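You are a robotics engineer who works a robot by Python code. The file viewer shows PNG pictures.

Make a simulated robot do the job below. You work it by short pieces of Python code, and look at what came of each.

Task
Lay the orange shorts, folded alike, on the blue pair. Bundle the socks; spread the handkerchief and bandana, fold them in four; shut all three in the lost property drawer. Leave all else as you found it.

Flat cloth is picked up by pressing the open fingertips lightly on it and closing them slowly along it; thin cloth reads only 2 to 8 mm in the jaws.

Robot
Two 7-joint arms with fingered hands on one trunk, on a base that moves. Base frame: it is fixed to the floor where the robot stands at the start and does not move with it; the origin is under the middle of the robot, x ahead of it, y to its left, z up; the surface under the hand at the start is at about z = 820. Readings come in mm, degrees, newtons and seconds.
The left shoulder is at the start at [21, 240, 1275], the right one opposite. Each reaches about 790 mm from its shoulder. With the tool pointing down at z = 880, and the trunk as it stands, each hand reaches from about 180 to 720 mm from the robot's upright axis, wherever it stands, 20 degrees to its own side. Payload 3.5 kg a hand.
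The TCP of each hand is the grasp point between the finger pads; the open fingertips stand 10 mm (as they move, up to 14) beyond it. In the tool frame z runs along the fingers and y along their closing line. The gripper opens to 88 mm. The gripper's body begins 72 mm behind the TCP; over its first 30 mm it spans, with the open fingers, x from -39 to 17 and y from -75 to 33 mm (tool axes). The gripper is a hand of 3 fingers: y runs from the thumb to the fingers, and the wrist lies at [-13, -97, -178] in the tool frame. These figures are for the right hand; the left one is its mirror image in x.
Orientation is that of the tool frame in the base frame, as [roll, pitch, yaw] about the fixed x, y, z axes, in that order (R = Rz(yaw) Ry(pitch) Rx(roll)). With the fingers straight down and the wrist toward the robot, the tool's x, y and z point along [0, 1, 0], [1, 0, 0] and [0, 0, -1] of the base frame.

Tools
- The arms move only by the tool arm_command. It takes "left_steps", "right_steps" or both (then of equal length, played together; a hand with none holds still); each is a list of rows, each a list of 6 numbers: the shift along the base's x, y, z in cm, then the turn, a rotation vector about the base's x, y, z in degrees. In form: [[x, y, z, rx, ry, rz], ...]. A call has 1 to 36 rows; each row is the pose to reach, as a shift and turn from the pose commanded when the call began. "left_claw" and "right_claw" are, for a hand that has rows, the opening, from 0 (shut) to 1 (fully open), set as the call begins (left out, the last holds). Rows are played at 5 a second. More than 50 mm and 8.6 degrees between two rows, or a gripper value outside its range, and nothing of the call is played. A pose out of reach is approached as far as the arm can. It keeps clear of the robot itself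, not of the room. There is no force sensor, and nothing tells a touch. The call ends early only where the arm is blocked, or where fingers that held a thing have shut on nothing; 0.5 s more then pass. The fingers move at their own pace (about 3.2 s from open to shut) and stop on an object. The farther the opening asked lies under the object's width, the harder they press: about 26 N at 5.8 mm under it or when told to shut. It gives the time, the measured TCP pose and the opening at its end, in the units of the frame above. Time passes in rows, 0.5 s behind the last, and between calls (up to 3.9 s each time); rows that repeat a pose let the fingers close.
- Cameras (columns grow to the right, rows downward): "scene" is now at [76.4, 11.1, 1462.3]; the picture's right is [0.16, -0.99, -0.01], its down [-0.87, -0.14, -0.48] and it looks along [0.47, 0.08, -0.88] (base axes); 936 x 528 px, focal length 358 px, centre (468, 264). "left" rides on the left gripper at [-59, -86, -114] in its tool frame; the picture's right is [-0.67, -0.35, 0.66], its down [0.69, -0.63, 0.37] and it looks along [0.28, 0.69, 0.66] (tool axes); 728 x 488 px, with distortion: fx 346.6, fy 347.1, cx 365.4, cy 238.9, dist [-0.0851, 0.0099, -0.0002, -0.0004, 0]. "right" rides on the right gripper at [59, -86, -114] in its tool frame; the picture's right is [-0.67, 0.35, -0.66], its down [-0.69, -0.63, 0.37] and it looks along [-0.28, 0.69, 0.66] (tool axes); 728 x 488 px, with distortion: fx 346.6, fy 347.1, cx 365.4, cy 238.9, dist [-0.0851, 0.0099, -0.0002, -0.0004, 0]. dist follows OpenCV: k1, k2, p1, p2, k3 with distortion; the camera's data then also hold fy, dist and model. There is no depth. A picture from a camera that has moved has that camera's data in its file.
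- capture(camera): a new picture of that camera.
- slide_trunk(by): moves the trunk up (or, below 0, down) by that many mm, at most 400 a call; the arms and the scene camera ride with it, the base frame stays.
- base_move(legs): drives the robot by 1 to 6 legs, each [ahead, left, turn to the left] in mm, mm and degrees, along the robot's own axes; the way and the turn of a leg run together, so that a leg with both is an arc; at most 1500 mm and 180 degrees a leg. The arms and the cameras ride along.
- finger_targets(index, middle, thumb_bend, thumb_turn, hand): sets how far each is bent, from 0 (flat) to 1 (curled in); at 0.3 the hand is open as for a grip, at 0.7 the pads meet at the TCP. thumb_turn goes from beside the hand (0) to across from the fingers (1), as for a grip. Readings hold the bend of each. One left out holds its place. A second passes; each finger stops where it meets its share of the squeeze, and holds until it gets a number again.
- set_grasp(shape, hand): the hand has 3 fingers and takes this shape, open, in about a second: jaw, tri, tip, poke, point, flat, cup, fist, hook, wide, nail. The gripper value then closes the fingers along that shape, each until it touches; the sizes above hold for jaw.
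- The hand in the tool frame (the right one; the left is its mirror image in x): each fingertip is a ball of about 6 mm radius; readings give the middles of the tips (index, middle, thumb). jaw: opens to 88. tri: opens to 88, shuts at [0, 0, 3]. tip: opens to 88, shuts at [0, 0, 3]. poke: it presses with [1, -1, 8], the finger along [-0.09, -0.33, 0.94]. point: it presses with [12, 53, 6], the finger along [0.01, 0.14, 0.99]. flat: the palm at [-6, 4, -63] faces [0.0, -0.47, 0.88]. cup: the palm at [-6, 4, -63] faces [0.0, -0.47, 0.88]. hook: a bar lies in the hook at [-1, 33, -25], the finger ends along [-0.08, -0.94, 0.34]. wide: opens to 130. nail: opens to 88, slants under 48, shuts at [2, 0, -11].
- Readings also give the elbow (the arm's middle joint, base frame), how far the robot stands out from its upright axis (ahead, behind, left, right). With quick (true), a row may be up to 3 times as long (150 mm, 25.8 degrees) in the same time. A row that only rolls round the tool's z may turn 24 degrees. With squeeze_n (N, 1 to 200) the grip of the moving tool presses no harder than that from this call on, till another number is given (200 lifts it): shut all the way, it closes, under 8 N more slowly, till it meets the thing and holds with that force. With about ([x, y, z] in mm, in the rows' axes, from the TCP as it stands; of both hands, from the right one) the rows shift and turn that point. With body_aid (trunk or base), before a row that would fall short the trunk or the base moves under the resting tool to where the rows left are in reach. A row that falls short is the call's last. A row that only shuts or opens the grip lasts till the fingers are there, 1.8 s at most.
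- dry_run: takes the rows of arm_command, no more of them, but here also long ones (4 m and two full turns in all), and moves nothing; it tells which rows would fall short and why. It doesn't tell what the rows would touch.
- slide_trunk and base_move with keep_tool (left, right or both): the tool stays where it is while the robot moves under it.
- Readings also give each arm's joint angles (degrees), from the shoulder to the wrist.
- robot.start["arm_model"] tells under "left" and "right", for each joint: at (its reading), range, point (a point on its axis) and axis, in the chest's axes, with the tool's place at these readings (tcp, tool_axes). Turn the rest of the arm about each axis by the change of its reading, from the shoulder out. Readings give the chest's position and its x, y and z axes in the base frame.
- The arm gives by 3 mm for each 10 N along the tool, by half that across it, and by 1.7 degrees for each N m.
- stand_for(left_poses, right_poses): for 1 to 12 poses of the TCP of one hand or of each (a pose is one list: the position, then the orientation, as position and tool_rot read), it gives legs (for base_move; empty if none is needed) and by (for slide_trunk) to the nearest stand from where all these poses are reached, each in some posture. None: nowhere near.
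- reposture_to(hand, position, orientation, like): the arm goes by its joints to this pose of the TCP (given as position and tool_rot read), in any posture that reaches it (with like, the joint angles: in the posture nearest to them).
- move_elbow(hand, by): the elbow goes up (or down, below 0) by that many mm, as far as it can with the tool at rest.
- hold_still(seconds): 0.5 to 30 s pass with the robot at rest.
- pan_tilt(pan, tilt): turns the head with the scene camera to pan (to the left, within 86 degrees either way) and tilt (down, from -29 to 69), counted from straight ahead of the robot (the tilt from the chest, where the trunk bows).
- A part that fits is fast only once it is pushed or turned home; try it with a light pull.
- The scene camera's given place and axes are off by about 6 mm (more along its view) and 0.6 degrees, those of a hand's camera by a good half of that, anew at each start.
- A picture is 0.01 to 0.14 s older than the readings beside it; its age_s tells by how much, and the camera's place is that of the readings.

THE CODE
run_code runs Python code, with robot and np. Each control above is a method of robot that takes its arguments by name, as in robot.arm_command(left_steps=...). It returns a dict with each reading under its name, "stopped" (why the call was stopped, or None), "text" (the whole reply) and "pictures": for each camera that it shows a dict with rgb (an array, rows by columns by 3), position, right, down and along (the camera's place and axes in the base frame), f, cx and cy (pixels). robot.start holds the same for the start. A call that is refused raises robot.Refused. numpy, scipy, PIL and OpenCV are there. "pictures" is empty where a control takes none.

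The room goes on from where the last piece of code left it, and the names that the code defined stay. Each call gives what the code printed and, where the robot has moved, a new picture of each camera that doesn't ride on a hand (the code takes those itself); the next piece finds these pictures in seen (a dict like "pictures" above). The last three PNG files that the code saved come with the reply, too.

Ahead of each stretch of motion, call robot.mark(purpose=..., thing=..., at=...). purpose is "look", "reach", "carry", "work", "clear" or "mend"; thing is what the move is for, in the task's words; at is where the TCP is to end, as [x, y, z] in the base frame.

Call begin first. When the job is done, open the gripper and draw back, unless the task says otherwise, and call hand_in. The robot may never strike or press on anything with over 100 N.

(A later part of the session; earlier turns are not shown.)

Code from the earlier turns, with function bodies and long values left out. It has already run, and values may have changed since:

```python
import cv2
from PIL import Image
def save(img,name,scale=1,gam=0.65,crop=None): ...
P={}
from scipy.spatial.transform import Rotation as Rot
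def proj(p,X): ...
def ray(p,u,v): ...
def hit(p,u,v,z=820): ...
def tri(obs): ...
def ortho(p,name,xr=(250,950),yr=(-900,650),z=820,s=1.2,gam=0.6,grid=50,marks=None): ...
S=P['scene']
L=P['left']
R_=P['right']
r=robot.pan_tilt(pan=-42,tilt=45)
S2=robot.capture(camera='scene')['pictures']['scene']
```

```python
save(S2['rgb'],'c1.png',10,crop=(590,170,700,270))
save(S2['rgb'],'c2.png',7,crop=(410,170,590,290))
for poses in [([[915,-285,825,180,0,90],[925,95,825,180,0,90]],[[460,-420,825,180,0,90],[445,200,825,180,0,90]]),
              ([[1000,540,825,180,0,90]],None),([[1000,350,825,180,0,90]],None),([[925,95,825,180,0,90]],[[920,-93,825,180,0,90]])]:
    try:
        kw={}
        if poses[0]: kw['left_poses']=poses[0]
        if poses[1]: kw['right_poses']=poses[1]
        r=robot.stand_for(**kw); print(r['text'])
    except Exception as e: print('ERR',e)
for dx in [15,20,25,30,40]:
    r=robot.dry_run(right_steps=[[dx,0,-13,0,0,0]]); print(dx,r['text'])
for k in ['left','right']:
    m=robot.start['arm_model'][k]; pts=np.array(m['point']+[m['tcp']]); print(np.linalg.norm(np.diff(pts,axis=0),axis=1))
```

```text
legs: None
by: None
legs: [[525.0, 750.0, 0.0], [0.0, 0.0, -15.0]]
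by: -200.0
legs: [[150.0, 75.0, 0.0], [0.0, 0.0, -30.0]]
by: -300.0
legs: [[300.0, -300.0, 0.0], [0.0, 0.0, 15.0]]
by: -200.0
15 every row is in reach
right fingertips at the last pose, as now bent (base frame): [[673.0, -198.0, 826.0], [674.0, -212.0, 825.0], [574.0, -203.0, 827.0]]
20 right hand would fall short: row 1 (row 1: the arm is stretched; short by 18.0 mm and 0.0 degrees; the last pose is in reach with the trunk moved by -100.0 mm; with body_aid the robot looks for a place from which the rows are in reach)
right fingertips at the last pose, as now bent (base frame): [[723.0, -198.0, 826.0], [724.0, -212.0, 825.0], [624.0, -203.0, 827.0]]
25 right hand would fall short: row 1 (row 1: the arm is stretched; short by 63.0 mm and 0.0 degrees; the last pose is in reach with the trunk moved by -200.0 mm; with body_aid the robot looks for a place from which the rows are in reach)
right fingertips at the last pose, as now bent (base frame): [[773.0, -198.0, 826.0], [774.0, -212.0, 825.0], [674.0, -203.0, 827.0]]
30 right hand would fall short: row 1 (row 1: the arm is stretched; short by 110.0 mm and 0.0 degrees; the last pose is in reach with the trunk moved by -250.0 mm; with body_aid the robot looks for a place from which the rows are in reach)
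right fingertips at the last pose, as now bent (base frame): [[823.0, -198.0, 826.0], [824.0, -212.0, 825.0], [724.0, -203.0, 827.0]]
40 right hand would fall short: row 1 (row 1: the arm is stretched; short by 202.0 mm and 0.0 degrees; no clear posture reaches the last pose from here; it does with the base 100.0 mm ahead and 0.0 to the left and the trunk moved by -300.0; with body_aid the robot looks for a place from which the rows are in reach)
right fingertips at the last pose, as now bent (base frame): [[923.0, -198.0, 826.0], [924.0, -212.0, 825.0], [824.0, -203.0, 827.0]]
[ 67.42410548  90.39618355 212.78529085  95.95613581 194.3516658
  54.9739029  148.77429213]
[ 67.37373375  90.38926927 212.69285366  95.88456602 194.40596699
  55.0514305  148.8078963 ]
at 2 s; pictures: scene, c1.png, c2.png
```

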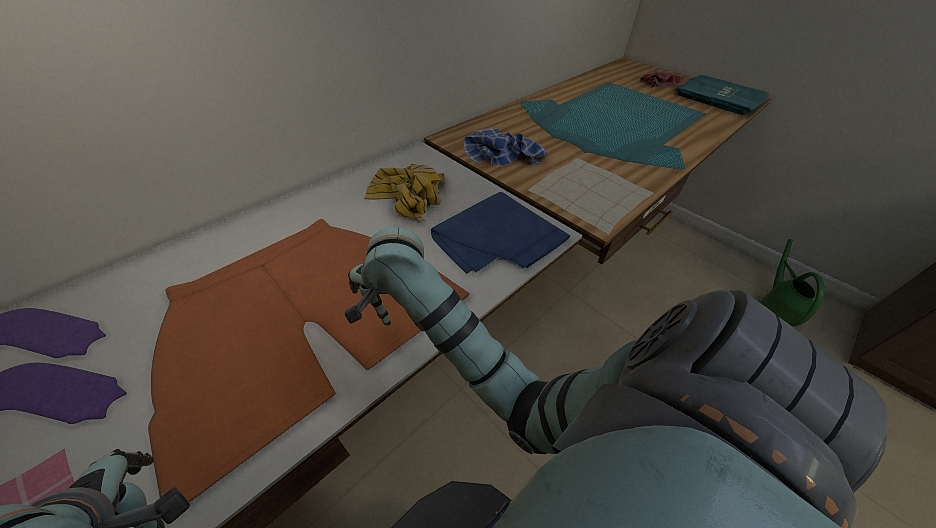

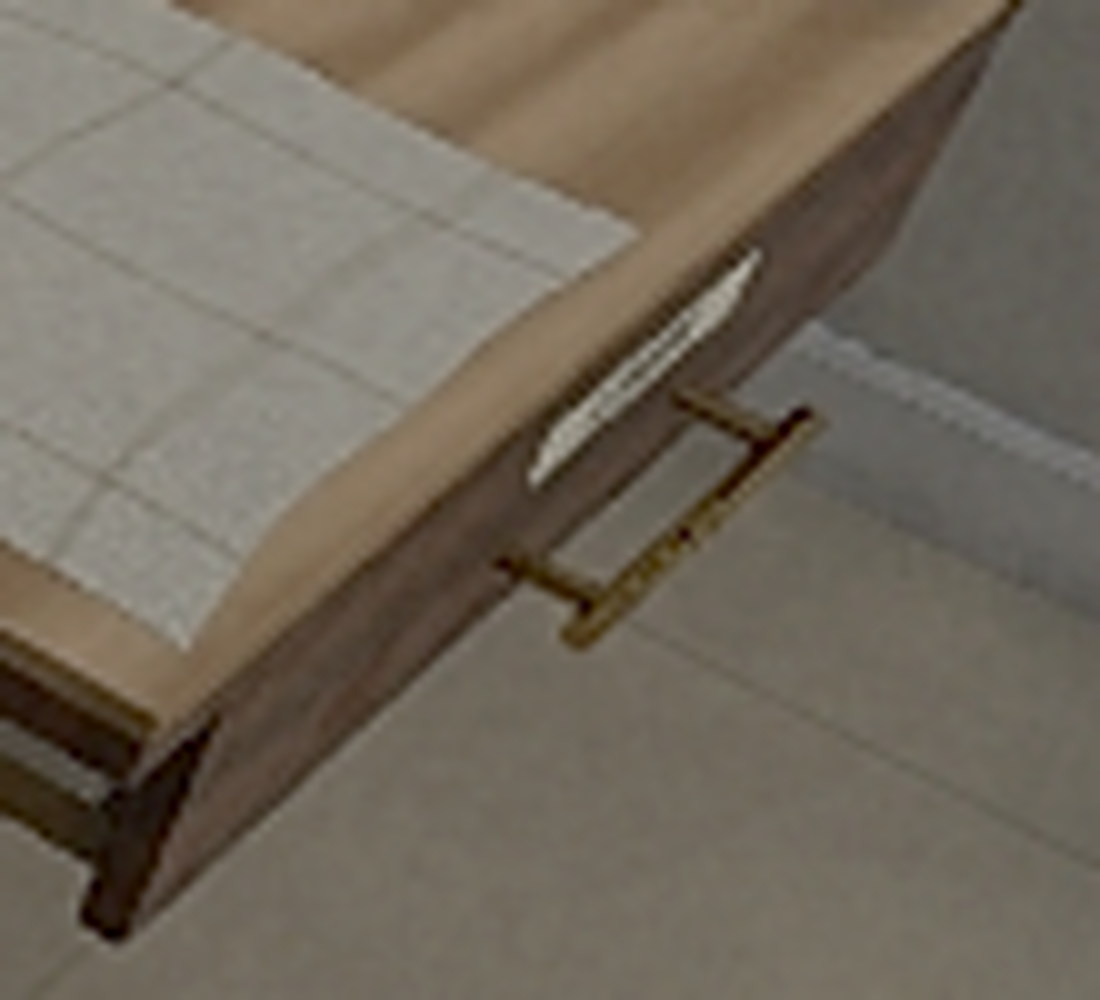

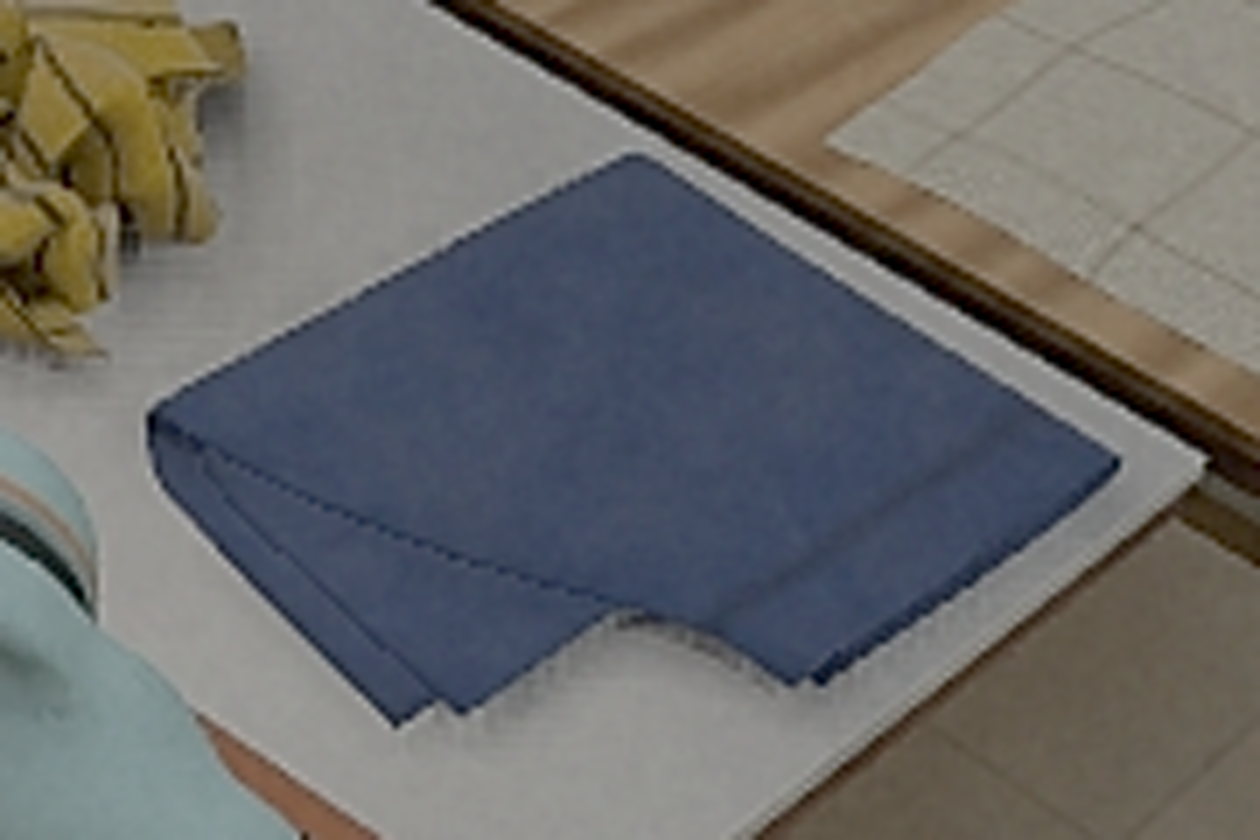

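```python
for x in [700,750,800,850,900,950,1000,1050,1100,1300]:
    r=robot.stand_for(right_poses=[[x,-240,825,180,0,90]]); print(x,r['legs'],r['by'])
for x in [800,850,900,950,1000]:
    r=robot.stand_for(right_poses=[[x,-240,825,180,0,90]],left_poses=[[x,240,825,180,0,90]]); print('both',x,r['legs'],r['by'])
print(robot.dry_run(right_steps=[[26,0,-13,0,0,0]]))
for dx in range(17,40,2):
    t=robot.dry_run(right_steps=[[dx,0,-13,0,0,0]])['text']; print(475+dx*10,t[60:230].split('; with body')[0])
for z in [200,250,300,350]:
    print(z,[np.round(hit(S,u,v,z)) for u,v in [(395,376),(430,372),(556,392),(588,407),(615,442)]],[np.round(hit(S2,u,v,z)) for u,v in [(452,481),(492,485),(510,500)]])
```

```text
700 [] -300.0
750 [[75.0, 0.0, 0.0]] -300.0
800 [[150.0, 0.0, 0.0]] -200.0
850 [[150.0, 0.0, 0.0]] -300.0
900 [[150.0, 0.0, 0.0], [0.0, 0.0, 15.0]] -300.0
950 [[150.0, -75.0, 0.0], [0.0, 0.0, 30.0]] -300.0
1000 [[225.0, -150.0, 0.0], [0.0, 0.0, 30.0]] -200.0
1050 [[225.0, -225.0, 0.0], [0.0, 0.0, 60.0]] -200.0
1100 [[225.0, -225.0, 0.0], [0.0, 0.0, 60.0]] -200.0
1300 None None
both 800 [[150.0, 0.0, 0.0]] -200.0
both 850 [[150.0, 0.0, 0.0]] -300.0
both 900 [[300.0, -225.0, 0.0], [0.0, 0.0, -15.0]] -200.0
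both 950 None None
both 1000 None None
{'stopped': None, 'text': 'right hand would fall short: row 1 (row 1: the arm is stretched; short by 72.0 mm and 0.0 degrees; the last pose is in reach with the trunk moved by -200.0 mm; with body_aid the robot looks for a place from which the rows are in reach)\nright fingertips at the last pose, as now bent (base frame): [[783.0, -198.0, 826.0], [784.0, -212.0, 825.0], [684.0, -203.0, 827.0]]', 'right hand would fall short': 'row 1 (row 1: the arm is stretched; short by 72.0 mm and 0.0 degrees; the last pose is in reach with the trunk moved by -200.0 mm; with body_aid the robot looks for a place from which the rows are in reach)', 'right fingertips at the last pose, as now bent (base frame)': [[783.0, -198.0, 826.0], [784.0, -212.0, 825.0], [684.0, -203.0, 827.0]], 'pictures': {}}
645 now bent (base frame): [[693.0, -198.0, 826.0], [694.0, -212.0, 825.0], [594.0, -203.0, 827.0]]
665 hed; short by 9.0 mm and 0.0 degrees; the last pose is in reach with the trunk moved by -100.0 mm
685 hed; short by 27.0 mm and 0.0 degrees; the last pose is in reach with the trunk moved by -150.0 mm
705 hed; short by 45.0 mm and 0.0 degrees; the last pose is in reach with the trunk moved by -150.0 mm
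725 hed; short by 63.0 mm and 0.0 degrees; the last pose is in reach with the trunk moved by -200.0 mm
745 hed; short by 82.0 mm and 0.0 degrees; the last pose is in reach with the trunk moved by -200.0 mm
765 hed; short by 100.0 mm and 0.0 degrees; the last pose is in reach with the trunk moved by -250.0 mm
785 hed; short by 118.0 mm and 0.0 degrees; the last pose is in reach with the trunk moved by -300.0 mm
805 hed; short by 137.0 mm and 0.0 degrees; the last pose is in reach with the trunk moved by -250.0 mm
825 hed; short by 155.0 mm and 0.0 degrees; the last pose is in reach with the trunk moved by -300.0 mm
845 hed; short by 173.0 mm and 0.0 degrees; the last pose is in reach with the trunk moved by -300.0 mm
865 hed; short by 192.0 mm and 0.0 degrees; no clear posture reaches the last pose from here; it does with the base 100.0 mm ahead and 0.0 to the left and the trunk moved by 
200 [array([285., 307., 200.]), array([318., 191., 200.]), array([ 322., -240.,  200.]), array([ 292., -346.,  200.]), array([ 202., -431.,  200.])] [array([ 295., -229.,  200.]), array([ 204., -315.,  200.]), array([ 139., -328.,  200.])]
250 [array([277., 296., 250.]), array([308., 184., 250.]), array([ 313., -230.,  250.]), array([ 284., -332.,  250.]), array([ 197., -413.,  250.])] [array([ 286., -222.,  250.]), array([ 199., -304.,  250.]), array([ 136., -317.,  250.])]
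300 [array([268., 284., 300.]), array([299., 177., 300.]), array([ 303., -220.,  300.]), array([ 275., -318.,  300.]), array([ 192., -396.,  300.])] [array([ 278., -215.,  300.]), array([ 194., -294.,  300.]), array([ 134., -306.,  300.])]
350 [array([260., 272., 350.]), array([289., 170., 350.]), array([ 293., -210.,  350.]), array([ 267., -304.,  350.]), array([ 187., -378.,  350.])] [array([ 269., -209.,  350.]), array([ 188., -284.,  350.]), array([ 131., -296.,  350.])]
at 2 s; pictures: scene
```

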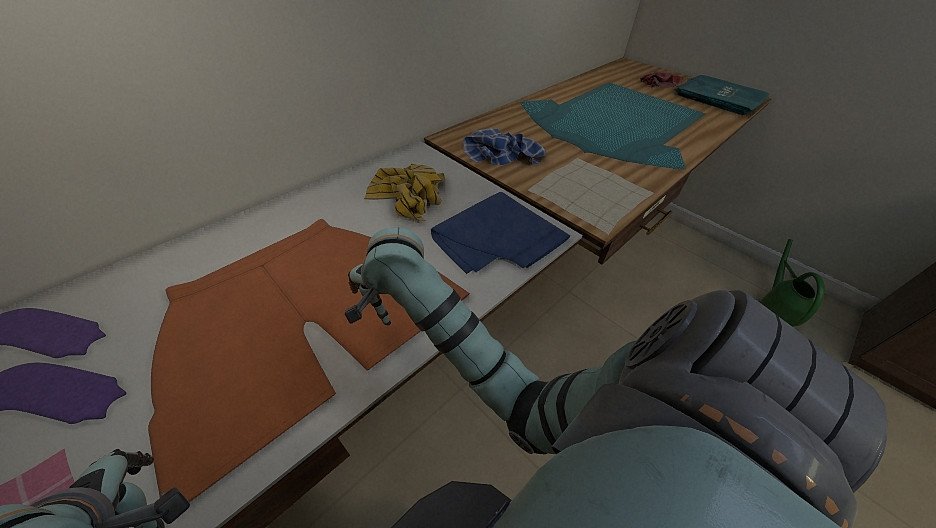

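```python
R0=Rot.from_euler('xyz',[180,0,90],degrees=True)
def ori(yaw=0,lean=0,pitch=0):
    # yaw: direction thumb->fingers; lean>0: wrist goes to the hand's left; pitch>0: fingers point forward
    return Rot.from_euler('z',yaw,degrees=True)*Rot.from_euler('y',-pitch,degrees=True)*Rot.from_euler('x',-lean,degrees=True)*R0
ST=dict(r); ST=dict(robot.start)
def upd(r):
    for k,v in r.items():
        if k not in('pictures',): ST[k]=v
    return r
upd(robot.capture(camera='left'))
CMD={}
def sync(*hands):
    for h in (hands or ('left','right')):
        CMD[h]=(np.array(ST[h+'_position'],float),Rot.from_euler('xyz',ST[h+'_tool_rot'],degrees=True))
sync()
def row(h,p,R,c=None):
    c=c or CMD[h]
    return list((np.array(p,float)-c[0])/10)+list((R*c[1].inv()).as_rotvec(degrees=True))
def base(): return np.array(ST['robot x, y, heading'],float)
def emu(stand,p,R,dz=0):
    b=base(); Rz=Rot.from_euler('z',b[2]-stand[2],degrees=True)
    return Rz.apply(np.array(p,float)-[stand[0],stand[1],0])+[b[0],b[1],-dz], Rz*R
def dry(stand=None,dz=0,**poses):
    kw={}
    for h,pl in poses.items():
        kw[h+'_steps']=[row(h,*(emu(stand,p,R,dz) if stand is not None else (p,R))) for p,R in pl]
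    t=robot.dry_run(**kw)['text']
    return ' | '.join(l.split('; with body')[0] for l in t.split('\n') if 'fingertips' not in l)
AM=robot.start['arm_model']
def fk(h,q):
    m=AM[h]; pts=np.array(m['point']+[m['tcp']],float); ax=np.array(m['axis'],float); Rt=np.array(m['tool_axes'],float).T
    for i in range(7):
        Rm=Rot.from_rotvec(ax[i]/np.linalg.norm(ax[i])*np.radians(q[i]-m['at'][i])).as_matrix()
        pts[i+1:]=(pts[i+1:]-pts[i])@Rm.T+pts[i]; ax[i+1:]=ax[i+1:]@Rm.T; Rt=Rm@Rt
    return pts,Rt
print(ori(0,20).as_matrix().round(2), ori(0,0,20).as_matrix().round(2))
for dz in [0,-100]:
  for st in [(225,-600,45),(225,-560,40),(250,-580,50),(225,-600,35),(225,-520,35)]:
    for yr in [20,45]:
      print(dz,st,yr,dry(st,dz,left=[((480,-405,900),ori(0)),((480,-405,828),ori(0))],right=[((895,-268,900),ori(yr)),((895,-268,828),ori(yr))]))
```

```text
[[ 0.    1.    0.  ]
 [ 0.94 -0.   -0.34]
 [-0.34  0.   -0.94]] [[ 0.    0.94  0.34]
 [ 1.   -0.   -0.  ]
 [ 0.    0.34 -0.94]]
0 (225, -600, 45) 20 right hand would fall short: row 1, 2 (row 1: the arm is stretched; short by 23.0 mm and 2.0 degrees; the last pose is in reach with the trunk moved by -150.0 mm
0 (225, -600, 45) 45 right hand would fall short: row 1, 2 (row 1: the arm is stretched; short by 20.0 mm and 0.0 degrees; the last pose is in reach with the trunk moved by -150.0 mm
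0 (225, -560, 40) 20 right hand would fall short: row 1, 2 (row 1: the arm is stretched; short by 16.0 mm and 1.0 degrees; the last pose is in reach with the trunk moved by -150.0 mm
0 (225, -560, 40) 45 right hand would fall short: row 1, 2 (row 1: the arm is stretched; short by 14.0 mm and 0.0 degrees; the last pose is in reach with the trunk moved by -150.0 mm
0 (250, -580, 50) 20 right hand would fall short: row 2 (row 2: the arm is stretched; short by 10.0 mm and 0.0 degrees; the last pose is in reach with the trunk moved by -100.0 mm
0 (250, -580, 50) 45 every row is in reach
0 (225, -600, 35) 20 right hand would fall short: row 1, 2 (row 1: the arm is stretched; short by 65.0 mm and 3.0 degrees; the last pose is in reach with the trunk moved by -250.0 mm
0 (225, -600, 35) 45 right hand would fall short: row 1, 2 (row 1: the arm is stretched; short by 61.0 mm and 2.0 degrees; the last pose is in reach with the trunk moved by -250.0 mm
0 (225, -520, 35) 20 right hand would fall short: row 1, 2 (row 1: the arm is stretched; short by 10.0 mm and 1.0 degrees; the last pose is in reach with the trunk moved by -150.0 mm
0 (225, -520, 35) 45 right hand would fall short: row 1, 2 (row 1: the arm is stretched; short by 10.0 mm and 0.0 degrees; the last pose is in reach with the trunk moved by -150.0 mm
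-100 (225, -600, 45) 20 right hand would fall short: row 2 (row 2: the arm is stretched; short by 56.0 mm and 0.0 degrees; the last pose is in reach with the trunk moved by -150.0 mm
-100 (225, -600, 45) 45 right hand would fall short: row 2 (row 2: the arm is stretched; short by 35.0 mm and 0.0 degrees; the last pose is in reach with the trunk moved by -150.0 mm
-100 (225, -560, 40) 20 right hand would fall short: row 2 (row 2: the arm is stretched; short by 23.0 mm and 0.0 degrees; the last pose is in reach with the trunk moved by -100.0 mm
-100 (225, -560, 40) 45 right hand would fall short: row 2 (row 2: the arm is stretched; short by 12.0 mm and 0.0 degrees; the last pose is in reach with the trunk moved by -100.0 mm
-100 (250, -580, 50) 20 every row is in reach
-100 (250, -580, 50) 45 every row is in reach
-100 (225, -600, 35) 20 right hand would fall short: row 1, 2 (row 1: the arm is stretched; short by 40.0 mm and 2.0 degrees; the last pose is in reach with the trunk moved by -250.0 mm
-100 (225, -600, 35) 45 right hand would fall short: row 1, 2 (row 1: the arm is stretched; short by 37.0 mm and 1.0 degrees; the last pose is in reach with the trunk moved by -250.0 mm
-100 (225, -520, 35) 20 every row is in reach
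-100 (225, -520, 35) 45 every row is in reach
at 2 s; pictures: scene
```

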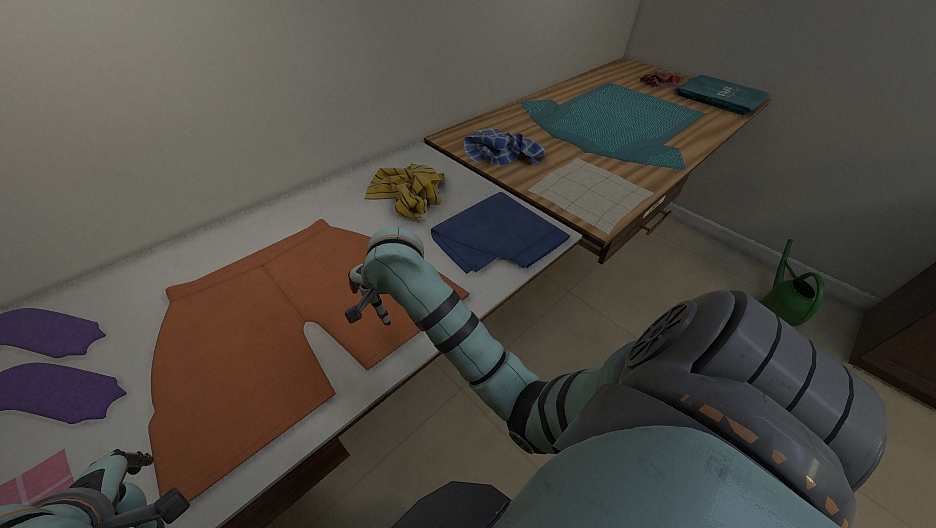

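```python
print('hem L out',hit(L,625/1.5,504/1.5,821),'hem R out',hit(S2,938/2,587/2,821))
print('hem L in',hit(L,1020/1.5,150/1.5,821),hit(S,1079/2,531/2,821),hit(S2,671/2,789/2,821),hit(R_,48/1.5,392/1.5,821))
print('hem R in',hit(S,1148/2,540/2,821),hit(S2,737/2,739/2,821),hit(R_,198/1.5,506/1.5,821))
print('waist L',hit(S,978/2,202/2,821),hit(S2,333/2,578/2,821),hit(L,508/1.5,105/1.5,821))
print('waist R',hit(S,1270/2,231/2,821),hit(S2,644/2,437/2,821),hit(R_,668/1.5,230/1.5,821))
def short(t): return t.replace('hand would fall short','').replace('the last pose is in reach with the trunk moved by','trunk')[:150]
for st in [(240,-500,40),(240,-520,45),(230,-480,40),(230,-500,45),(230,-460,35),(230,-540,50)]:
    for yl in [0,-20]:
      print(st,yl,short(dry(st,0,left=[((480,-405,900),ori(yl)),((480,-405,828),ori(yl))],right=[((895,-268,900),ori(20)),((895,-268,828),ori(20))])))
for st in [(230,-250,45),(230,-200,45),(230,-150,45),(230,-150,35),(230,-100,35),(230,-100,25),(230,-50,25),(230,0,15)]:
      print('end',st,short(dry(st,0,left=[((465,190,900),ori(0,20)),((465,190,840),ori(0,35))],right=[((895,80,900),ori(10,10)),((895,80,840),ori(0,25))])))
```

```text
hem L out [442.71640453 212.7632082  821.        ] hem R out [ 456.43112041 -426.49346607  821.        ]
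hem L in [442.98303174 -75.32042291 821.        ] [442.93500528 -71.84487086 821.        ] [440.85316207 -74.43759797 821.        ] [440.92419958 -77.30547332 821.        ]
hem R in [ 443.79176746 -141.28549768  821.        ] [ 444.13787103 -147.29621095  821.        ] [ 441.94292746 -147.44118875  821.        ]
waist L [931.36539725  99.07889263 821.        ] [930.48739695  98.16862024 821.        ] [968.43780458  88.76829709 821.        ]
waist R [ 934.10478643 -288.63415666  821.        ] [ 936.46667799 -293.09589881  821.        ] [ 945.96303576 -305.43555399  821.        ]
(240, -500, 40) 0 every row is in reach
(240, -500, 40) -20 every row is in reach
(240, -520, 45) 0 every row is in reach
(240, -520, 45) -20 every row is in reach
(230, -480, 40) 0 every row is in reach
(230, -480, 40) -20 every row is in reach
(230, -500, 45) 0 every row is in reach
(230, -500, 45) -20 every row is in reach
(230, -460, 35) 0 every row is in reach
(230, -460, 35) -20 every row is in reach
(230, -540, 50) 0 every row is in reach
(230, -540, 50) -20 every row is in reach
end (230, -250, 45) right : row 1, 2 (row 1: the arm is stretched; short by 39.0 mm and 6.0 degrees; trunk -300.0 mm
end (230, -200, 45) right : row 1, 2 (row 1: the arm is stretched; short by 8.0 mm and 1.0 degrees; trunk -200.0 mm
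end (230, -150, 45) right : row 2 (row 2: the arm is stretched; short by 38.0 mm and 11.0 degrees; trunk -150.0 mm
end (230, -150, 35) right : row 1, 2 (row 1: the arm is stretched; short by 13.0 mm and 2.0 degrees; trunk -250.0 mm
end (230, -100, 35) right : row 2 (row 2: the arm is stretched; short by 43.0 mm and 13.0 degrees; trunk -150.0 mm
end (230, -100, 25) right : row 1, 2 (row 1: the arm is stretched; short by 20.0 mm and 2.0 degrees; trunk -250.0 mm
end (230, -50, 25) right : row 2 (row 2: the arm is stretched; short by 51.0 mm and 15.0 degrees; trunk -200.0 mm
end (230, 0, 15) right : row 1, 2 (row 1: the arm is stretched; short by 4.0 mm and 0.0 degrees; trunk -200.0 mm
at 2 s; pictures: scene
```

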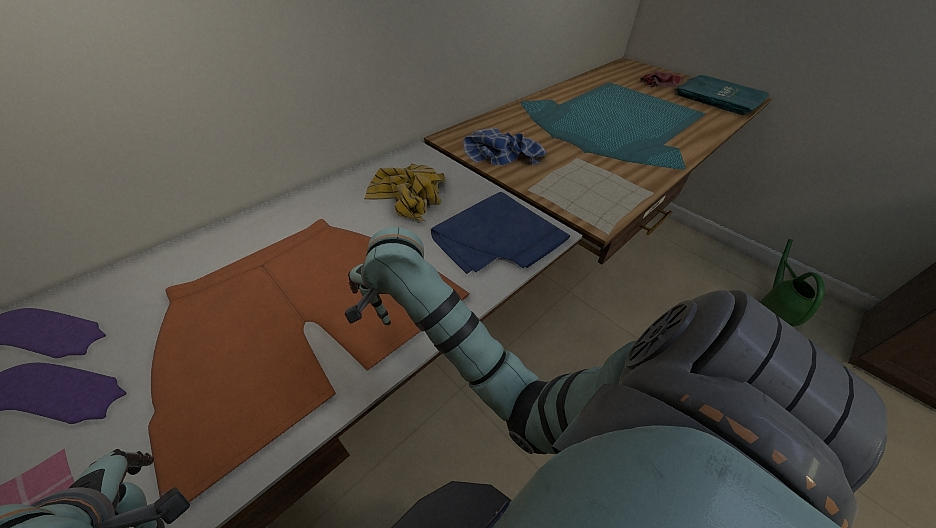

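```python
def leg_to(x,y,h,b=None):
    b=base() if b is None else np.array(b,float); th=np.radians(h-b[2])
    d=Rot.from_euler('z',-b[2],degrees=True).apply([x-b[0],y-b[1],0])[:2]
    if abs(th)>1e-3:
        V=np.array([[np.sin(th),-(1-np.cos(th))],[1-np.cos(th),np.sin(th)]])/th; d=np.linalg.solve(V,d)
    return [float(d[0]),float(d[1]),float(np.degrees(th))]
def brief(r=None):
    if r is not None: upd(r)
    print('t',ST['time_s'],'stopped:',ST.get('stopped'),'base',ST['robot x, y, heading'],'chest',ST['chest position'],'pitch',round(np.degrees(np.arcsin(-ST['chest axes'][0][2])),1),'travel',ST['trunk travel left (down, up)'])
    for h in('left','right'):
        e=np.round(np.array(ST[h+'_position'])-CMD[h][0],1)
        print(' ',h,ST[h+'_position'],ST[h+'_tool_rot'],'err',e,'open',ST[h+'_opening'],'tips',ST[h+'_fingertips'],'elbow',ST[h+'_elbow'])
HIST=[]
def cap(c):
    r=robot.capture(camera=c); upd(r); p=dict(r['pictures'][c]); p['cam']=c; p['st']=dict(ST); HIST.append(p); p['id']=len(HIST)-1; return p
for p,c in((S,'scene'),(L,'left'),(R_,'right'),(S2,'scene')):
    p['cam']=c; p['st']=dict(robot.start); HIST.append(p); p['id']=len(HIST)-1
robot.mark(purpose="reach",thing="orange shorts, right waist and hem corners",at=[882,-287,830])
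lg=leg_to(220,-490,42); print(lg)
r=robot.base_move(legs=[lg]); upd(r); sync(); brief()
r=robot.pan_tilt(pan=0,tilt=54); upd(r)
A=cap('scene'); B=cap('left'); C=cap('right')
save(A['rgb'],'s.png',2); save(B['rgb'],'l.png',1.5); save(C['rgb'],'r.png',1.5)
```

```text
[28.169319174705528, -551.3118557388244, 41.8]
t 9.9 stopped: stopped in leg 1: the robot was blocked (the scanner: something stands in the base's way); the commanded pose is now the measured one base [202.1, -474.3, 40.0] chest [188.6, -486.3, 1275.4] pitch 1.8 travel [-350.0, 104.0]
  left [395.9, -117.4, 987.8] [-179.9, -0.2, 130.3] err [0. 0. 0.] open 87.6 tips [[-5.0, 48.9, 1.6], [9.0, 50.2, 2.7], [0.0, -49.7, 1.0]] elbow [124.0, -278.0, 979.0]
  right [696.7, -321.8, 956.6] [-179.9, -0.1, 130.3] err [0. 0. 0.] open 87.6 tips [[5.4, 48.6, 2.6], [-9.3, 50.2, 4.0], [-0.3, -49.8, 1.2]] elbow [472.0, -587.0, 994.0]
at 11 s; pictures: scene, s.png, l.png, r.png
```

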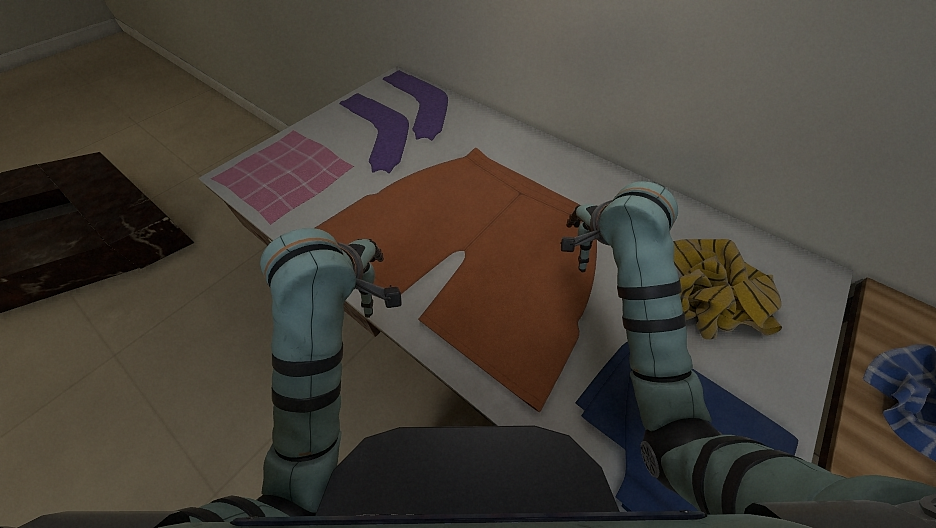

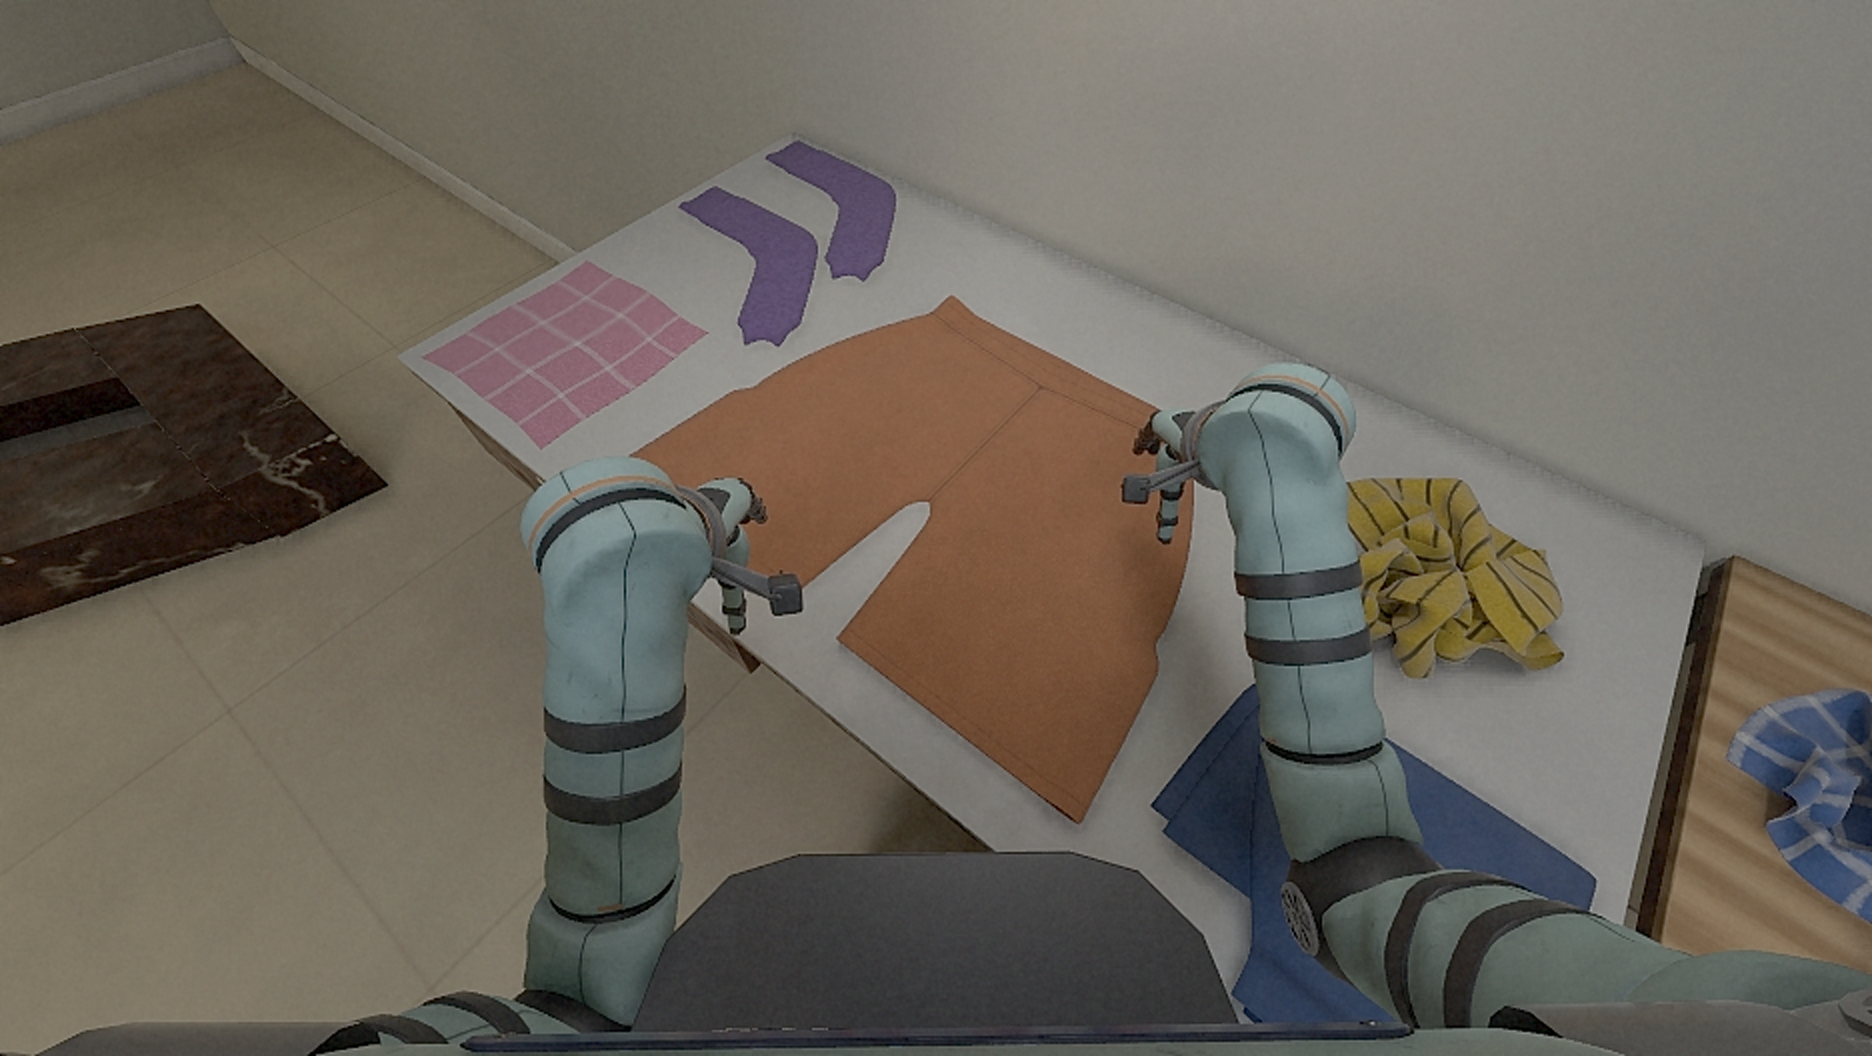

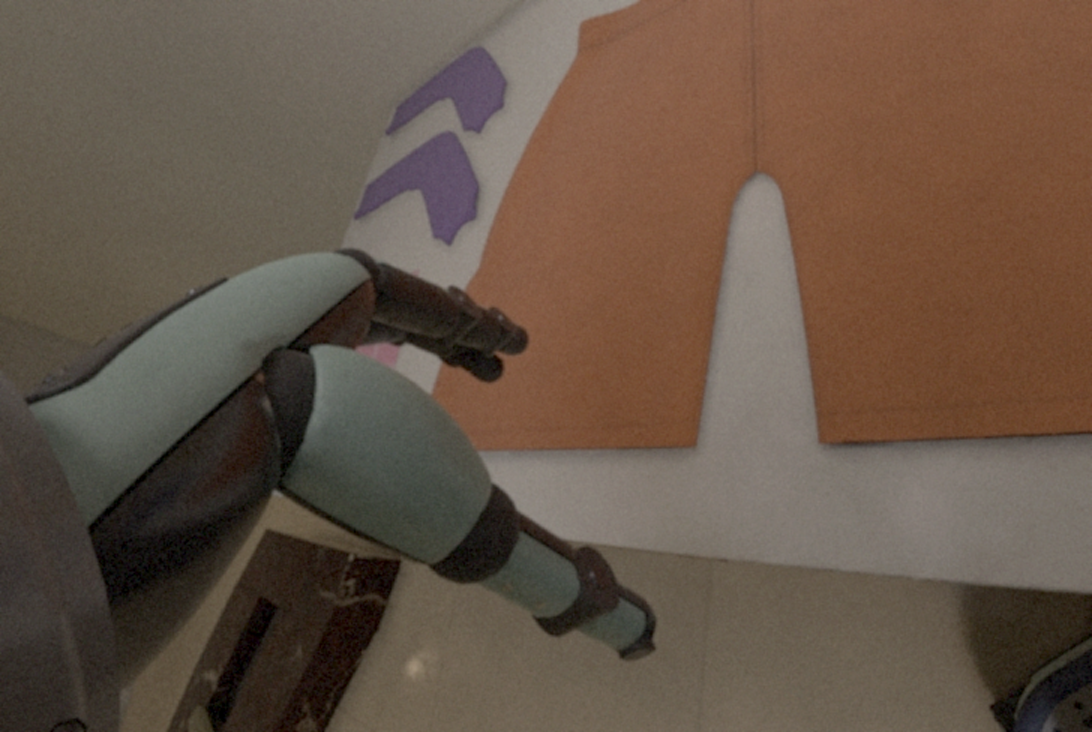

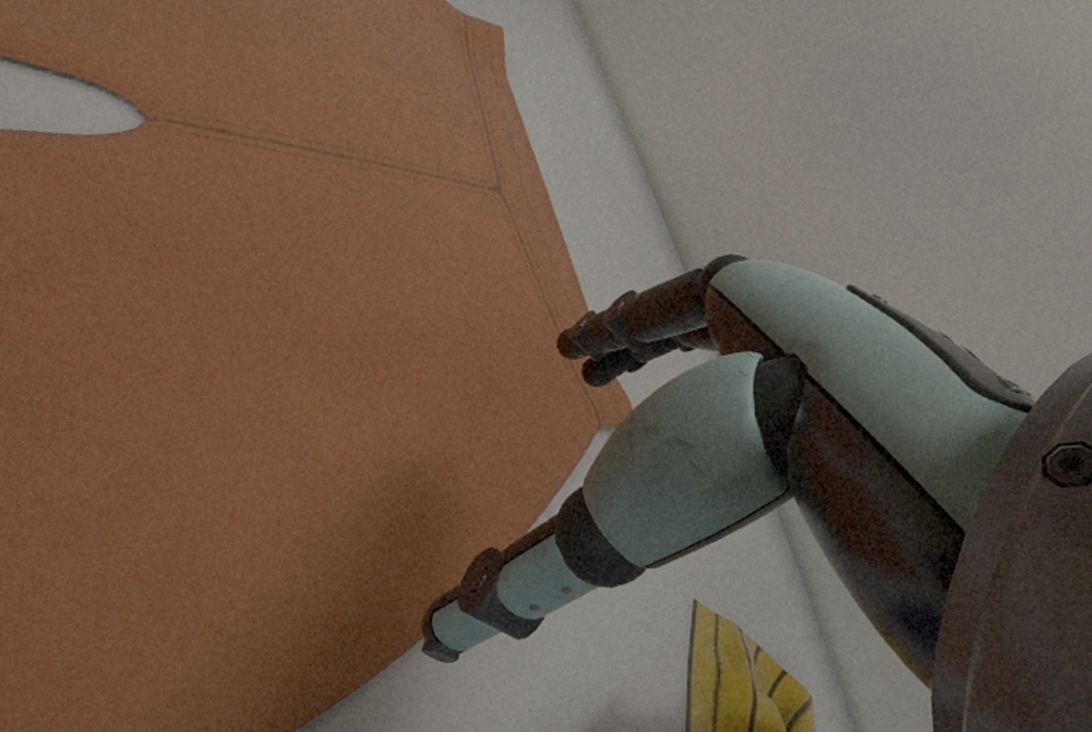

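```python
from scipy.optimize import least_squares
# observations: point name -> list of (picture id, u, v)
s2=lambda i,u,v:(i,(u+0.5)/2-0.5,(v+0.5)/2-0.5); s15=lambda i,u,v:(i,(u+0.5)/1.5-0.5,(v+0.5)/1.5-0.5)
iS,iL,iR,iS2,iA,iB,iC=0,1,2,3,A['id'],B['id'],C['id']
OBS={
'hemLin':[s2(iS,1080,531),s15(iL,1021,150),s15(iR,48,393),s2(iS2,671,789),s15(iB,696,446)],
'hemRin':[s2(iS,1148,540),s15(iR,197,506),s2(iS2,737,739),s2(iA,838,637),s15(iB,820,443)],
'hemRout':[s2(iS2,939,587),s2(iA,1079,823)],
'seamX':[s2(iS,1118,253),s15(iR,524,110),s2(iS2,526,533),s2(iA,1041,387),s15(iC,500,190)],
'crotch':[s2(iS,1115,391),s15(iR,388,222),s2(iS2,613,643),s2(iA,928,502),s15(iB,757,172),s15(iC,148,121),s15(iL,810,22)],
'waistL':[s2(iS,977,202),s15(iL,508,105),s2(iS2,332,577),s2(iA,951,295),s15(iB,581,22),s15(iC,503,27)],
'sock1':[s2(iS,823,329),s2(iS2,211,835),s2(iA,747,345),s15(iB,448,246)],
'sock2':[s2(iS,847,232),s2(iS2,172,708),s2(iA,833,277),s15(iB,479,134)],
'pinkFR':[s2(iS,772,334),s2(iS2,129,898),s2(iA,709,333),s15(iL,450,378)],
'pinkNL':[s2(iS,472,497),s2(iA,422,357)],
'pinkFL':[s2(iS,564,316),s2(iA,586,261)],
'tabNL':[s2(iS,440,510),s2(iA,398,356)],
'blueH':[s2(iS2,934,547),s2(iA,1150,805),s15(iR,688,724)],
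'cuff1':[s2(iS,616,221),s2(iA,679,206),s15(iB,354,218)],
'cuff2':[s2(iS,661,137),s2(iA,766,157),s15(iB,386,135)],
'yelc':[s2(iS,1380,241),s2(iS2,728,398),s15(iC,695,599)],
}
def corr(p,e):
    M=np.stack([p['right'],p['down'],p['along']],1); U,_,Vt=np.linalg.svd(M); M=U@Vt
    M2=M@Rot.from_rotvec(np.radians(e[:3])).as_matrix(); q=dict(p)
    q['position']=p['position']+M@e[3:]; q['right'],q['down'],q['along']=M2.T; return q
CAMS=['scene','left','right']; CAL={c:np.zeros(6) for c in CAMS}
def tipw(st,h,i): 
    return np.array(st[h+'_position'])+Rot.from_euler('xyz',st[h+'_tool_rot'],degrees=True).apply(st[h+'_fingertips'][i])
KNOWN=[(s15(iL,513,339),'left',0),(s15(iL,489,366),'left',1),(s15(iR,571,344),'right',0),(s15(iR,597,372),'right',1)]
def bundle(zprior=2.0):
    names=list(OBS); X0=np.array([hit(HIST[OBS[n][0][0]],*OBS[n][0][1:],821) for n in names])
    def f(x):
        E={c:x[6*i:6*i+6] for i,c in enumerate(CAMS)}; zt=x[18]; X=x[19:].reshape(-1,3); res=[]
        Q={}
        def q(i):
            if i not in Q: Q[i]=corr(HIST[i],E[HIST[i]['cam']])
            return Q[i]
        for n,Xn in zip(names,X):
            for i,u,v in OBS[n]: res+=list((proj(q(i),Xn)-[u,v])/0.7)
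            if not n.startswith('_'): res.append((Xn[2]-zt-(0 if n.startswith('tab') else 2))/zprior)
        for (i,u,v),h,k in KNOWN: res+=list((proj(q(i),tipw(HIST[i]['st'],h,k))-[u,v])/2.5)
        for c in CAMS:
            sc=1 if c=='scene' else 0.55; res+=list(E[c][:3]/(0.5*sc))+list(E[c][3:]/(np.array([4,4,7])*sc))
        res.append((zt-820)/5)
        return np.array(res)
    s=least_squares(f,np.r_[np.zeros(18),820,X0.ravel()],loss='soft_l1')
    for i,c in enumerate(CAMS): CAL[c]=s.x[6*i:6*i+6]; print(c,CAL[c].round(2))
    print('ztable',s.x[18].round(1),'rms',np.sqrt(np.mean(s.fun**2)).round(2))
    PT=dict(zip(names,s.x[19:].reshape(-1,3)))
    for n in names: print(n,PT[n].round(1),[tuple(np.round(proj(cc(HIST[i]),PT[n])-[u,v],1).tolist()) for i,u,v in OBS[n]])
    return PT
def cc(p): return corr(p,CAL[p['cam']])
PT=bundle()
ortho(cc(A),'o1.png',xr=(330,1130),yr=(-850,650),z=821,s=1.2)
print(robot.stand_for(left_poses=[[480,-405,828,180,0,90]],right_poses=[[882,-287,828,180,0,110]])['text'])
print(dry(left=[((490,-405,900),ori(0)),((490,-405,828),ori(0))],right=[((885,-287,900),ori(20)),((885,-287,828),ori(20))]))
```

```text
scene [ 0.08  0.39  0.45  0.44  1.97 -4.03]
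left [-0.3   0.39 -0.49  4.1  -1.28  1.62]
right [-0.02 -0.19 -0.26 -0.6  -0.84  2.74]
ztable 820.5 rms 0.78
hemLin [441.1 -78.  821.8] [(-0.3, 0.2), (-0.2, -0.1), (-0.2, -0.1), (0.6, -1.2), (0.1, 0.1)]
hemRin [ 442.2 -147.   822.7] [(-0.1, -0.4), (0.1, 0.2), (-1.0, 0.5), (-0.8, 0.1), (0.2, -0.1)]
hemRout [ 449.6 -429.3  822.9] [(0.2, 0.3), (0.2, -0.2)]
seamX [ 859.5 -103.2  822.5] [(0.0, 0.4), (0.2, -0.7), (-0.2, -0.6), (-0.0, -0.1), (-0.5, 0.4)]
crotch [ 629.9 -109.2  822.3] [(0.8, 0.3), (-0.3, 0.4), (0.1, 0.2), (0.2, -0.4), (-0.1, -0.5), (0.4, -0.5), (0.7, 0.3)]
waistL [916.6  88.3 835.8] [(0.3, -0.2), (-0.4, 0.3), (0.7, -0.0), (0.6, -0.4), (-0.5, 1.0), (-0.1, 0.4)]
sock1 [672.4 245.  823.3] [(-0.1, 0.0), (0.0, -0.1), (-1.0, -0.3), (0.8, -0.0)]
sock2 [847.6 253.1 822.7] [(0.1, -0.0), (-0.2, 0.4), (-0.0, 0.8), (-0.0, -0.6)]
pinkFR [657.8 305.2 820.1] [(-0.1, 0.1), (0.2, 0.2), (-0.7, -0.2), (-0.2, -0.7)]
pinkNL [385.5 556.  821.8] [(0.2, -0.1), (-0.4, -0.1)]
pinkFL [645.9 564.  822.4] [(0.1, 0.2), (-0.0, -0.3)]
tabNL [366.4 583.6 820.1] [(0.1, -0.2), (-0.3, 0.1)]
blueH [ 500.6 -468.4  821.9] [(0.3, 0.5), (-0.3, 0.2), (0.4, -0.3)]
cuff1 [822.5 565.6 823.6] [(-0.2, -0.4), (0.5, 0.3), (0.2, 0.5)]
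cuff2 [1008.9  568.4  822.8] [(-0.2, -0.2), (0.1, 0.6), (-0.0, -0.1)]
yelc [ 936.4 -441.1  822.5] [(-0.1, -0.3), (0.6, 0.1), (0.0, -0.1)]
legs: [[0.0, -75.0, 0.0]]
by: -200.0
every row is in reach
at 11 s; pictures: scene, o1.png
```

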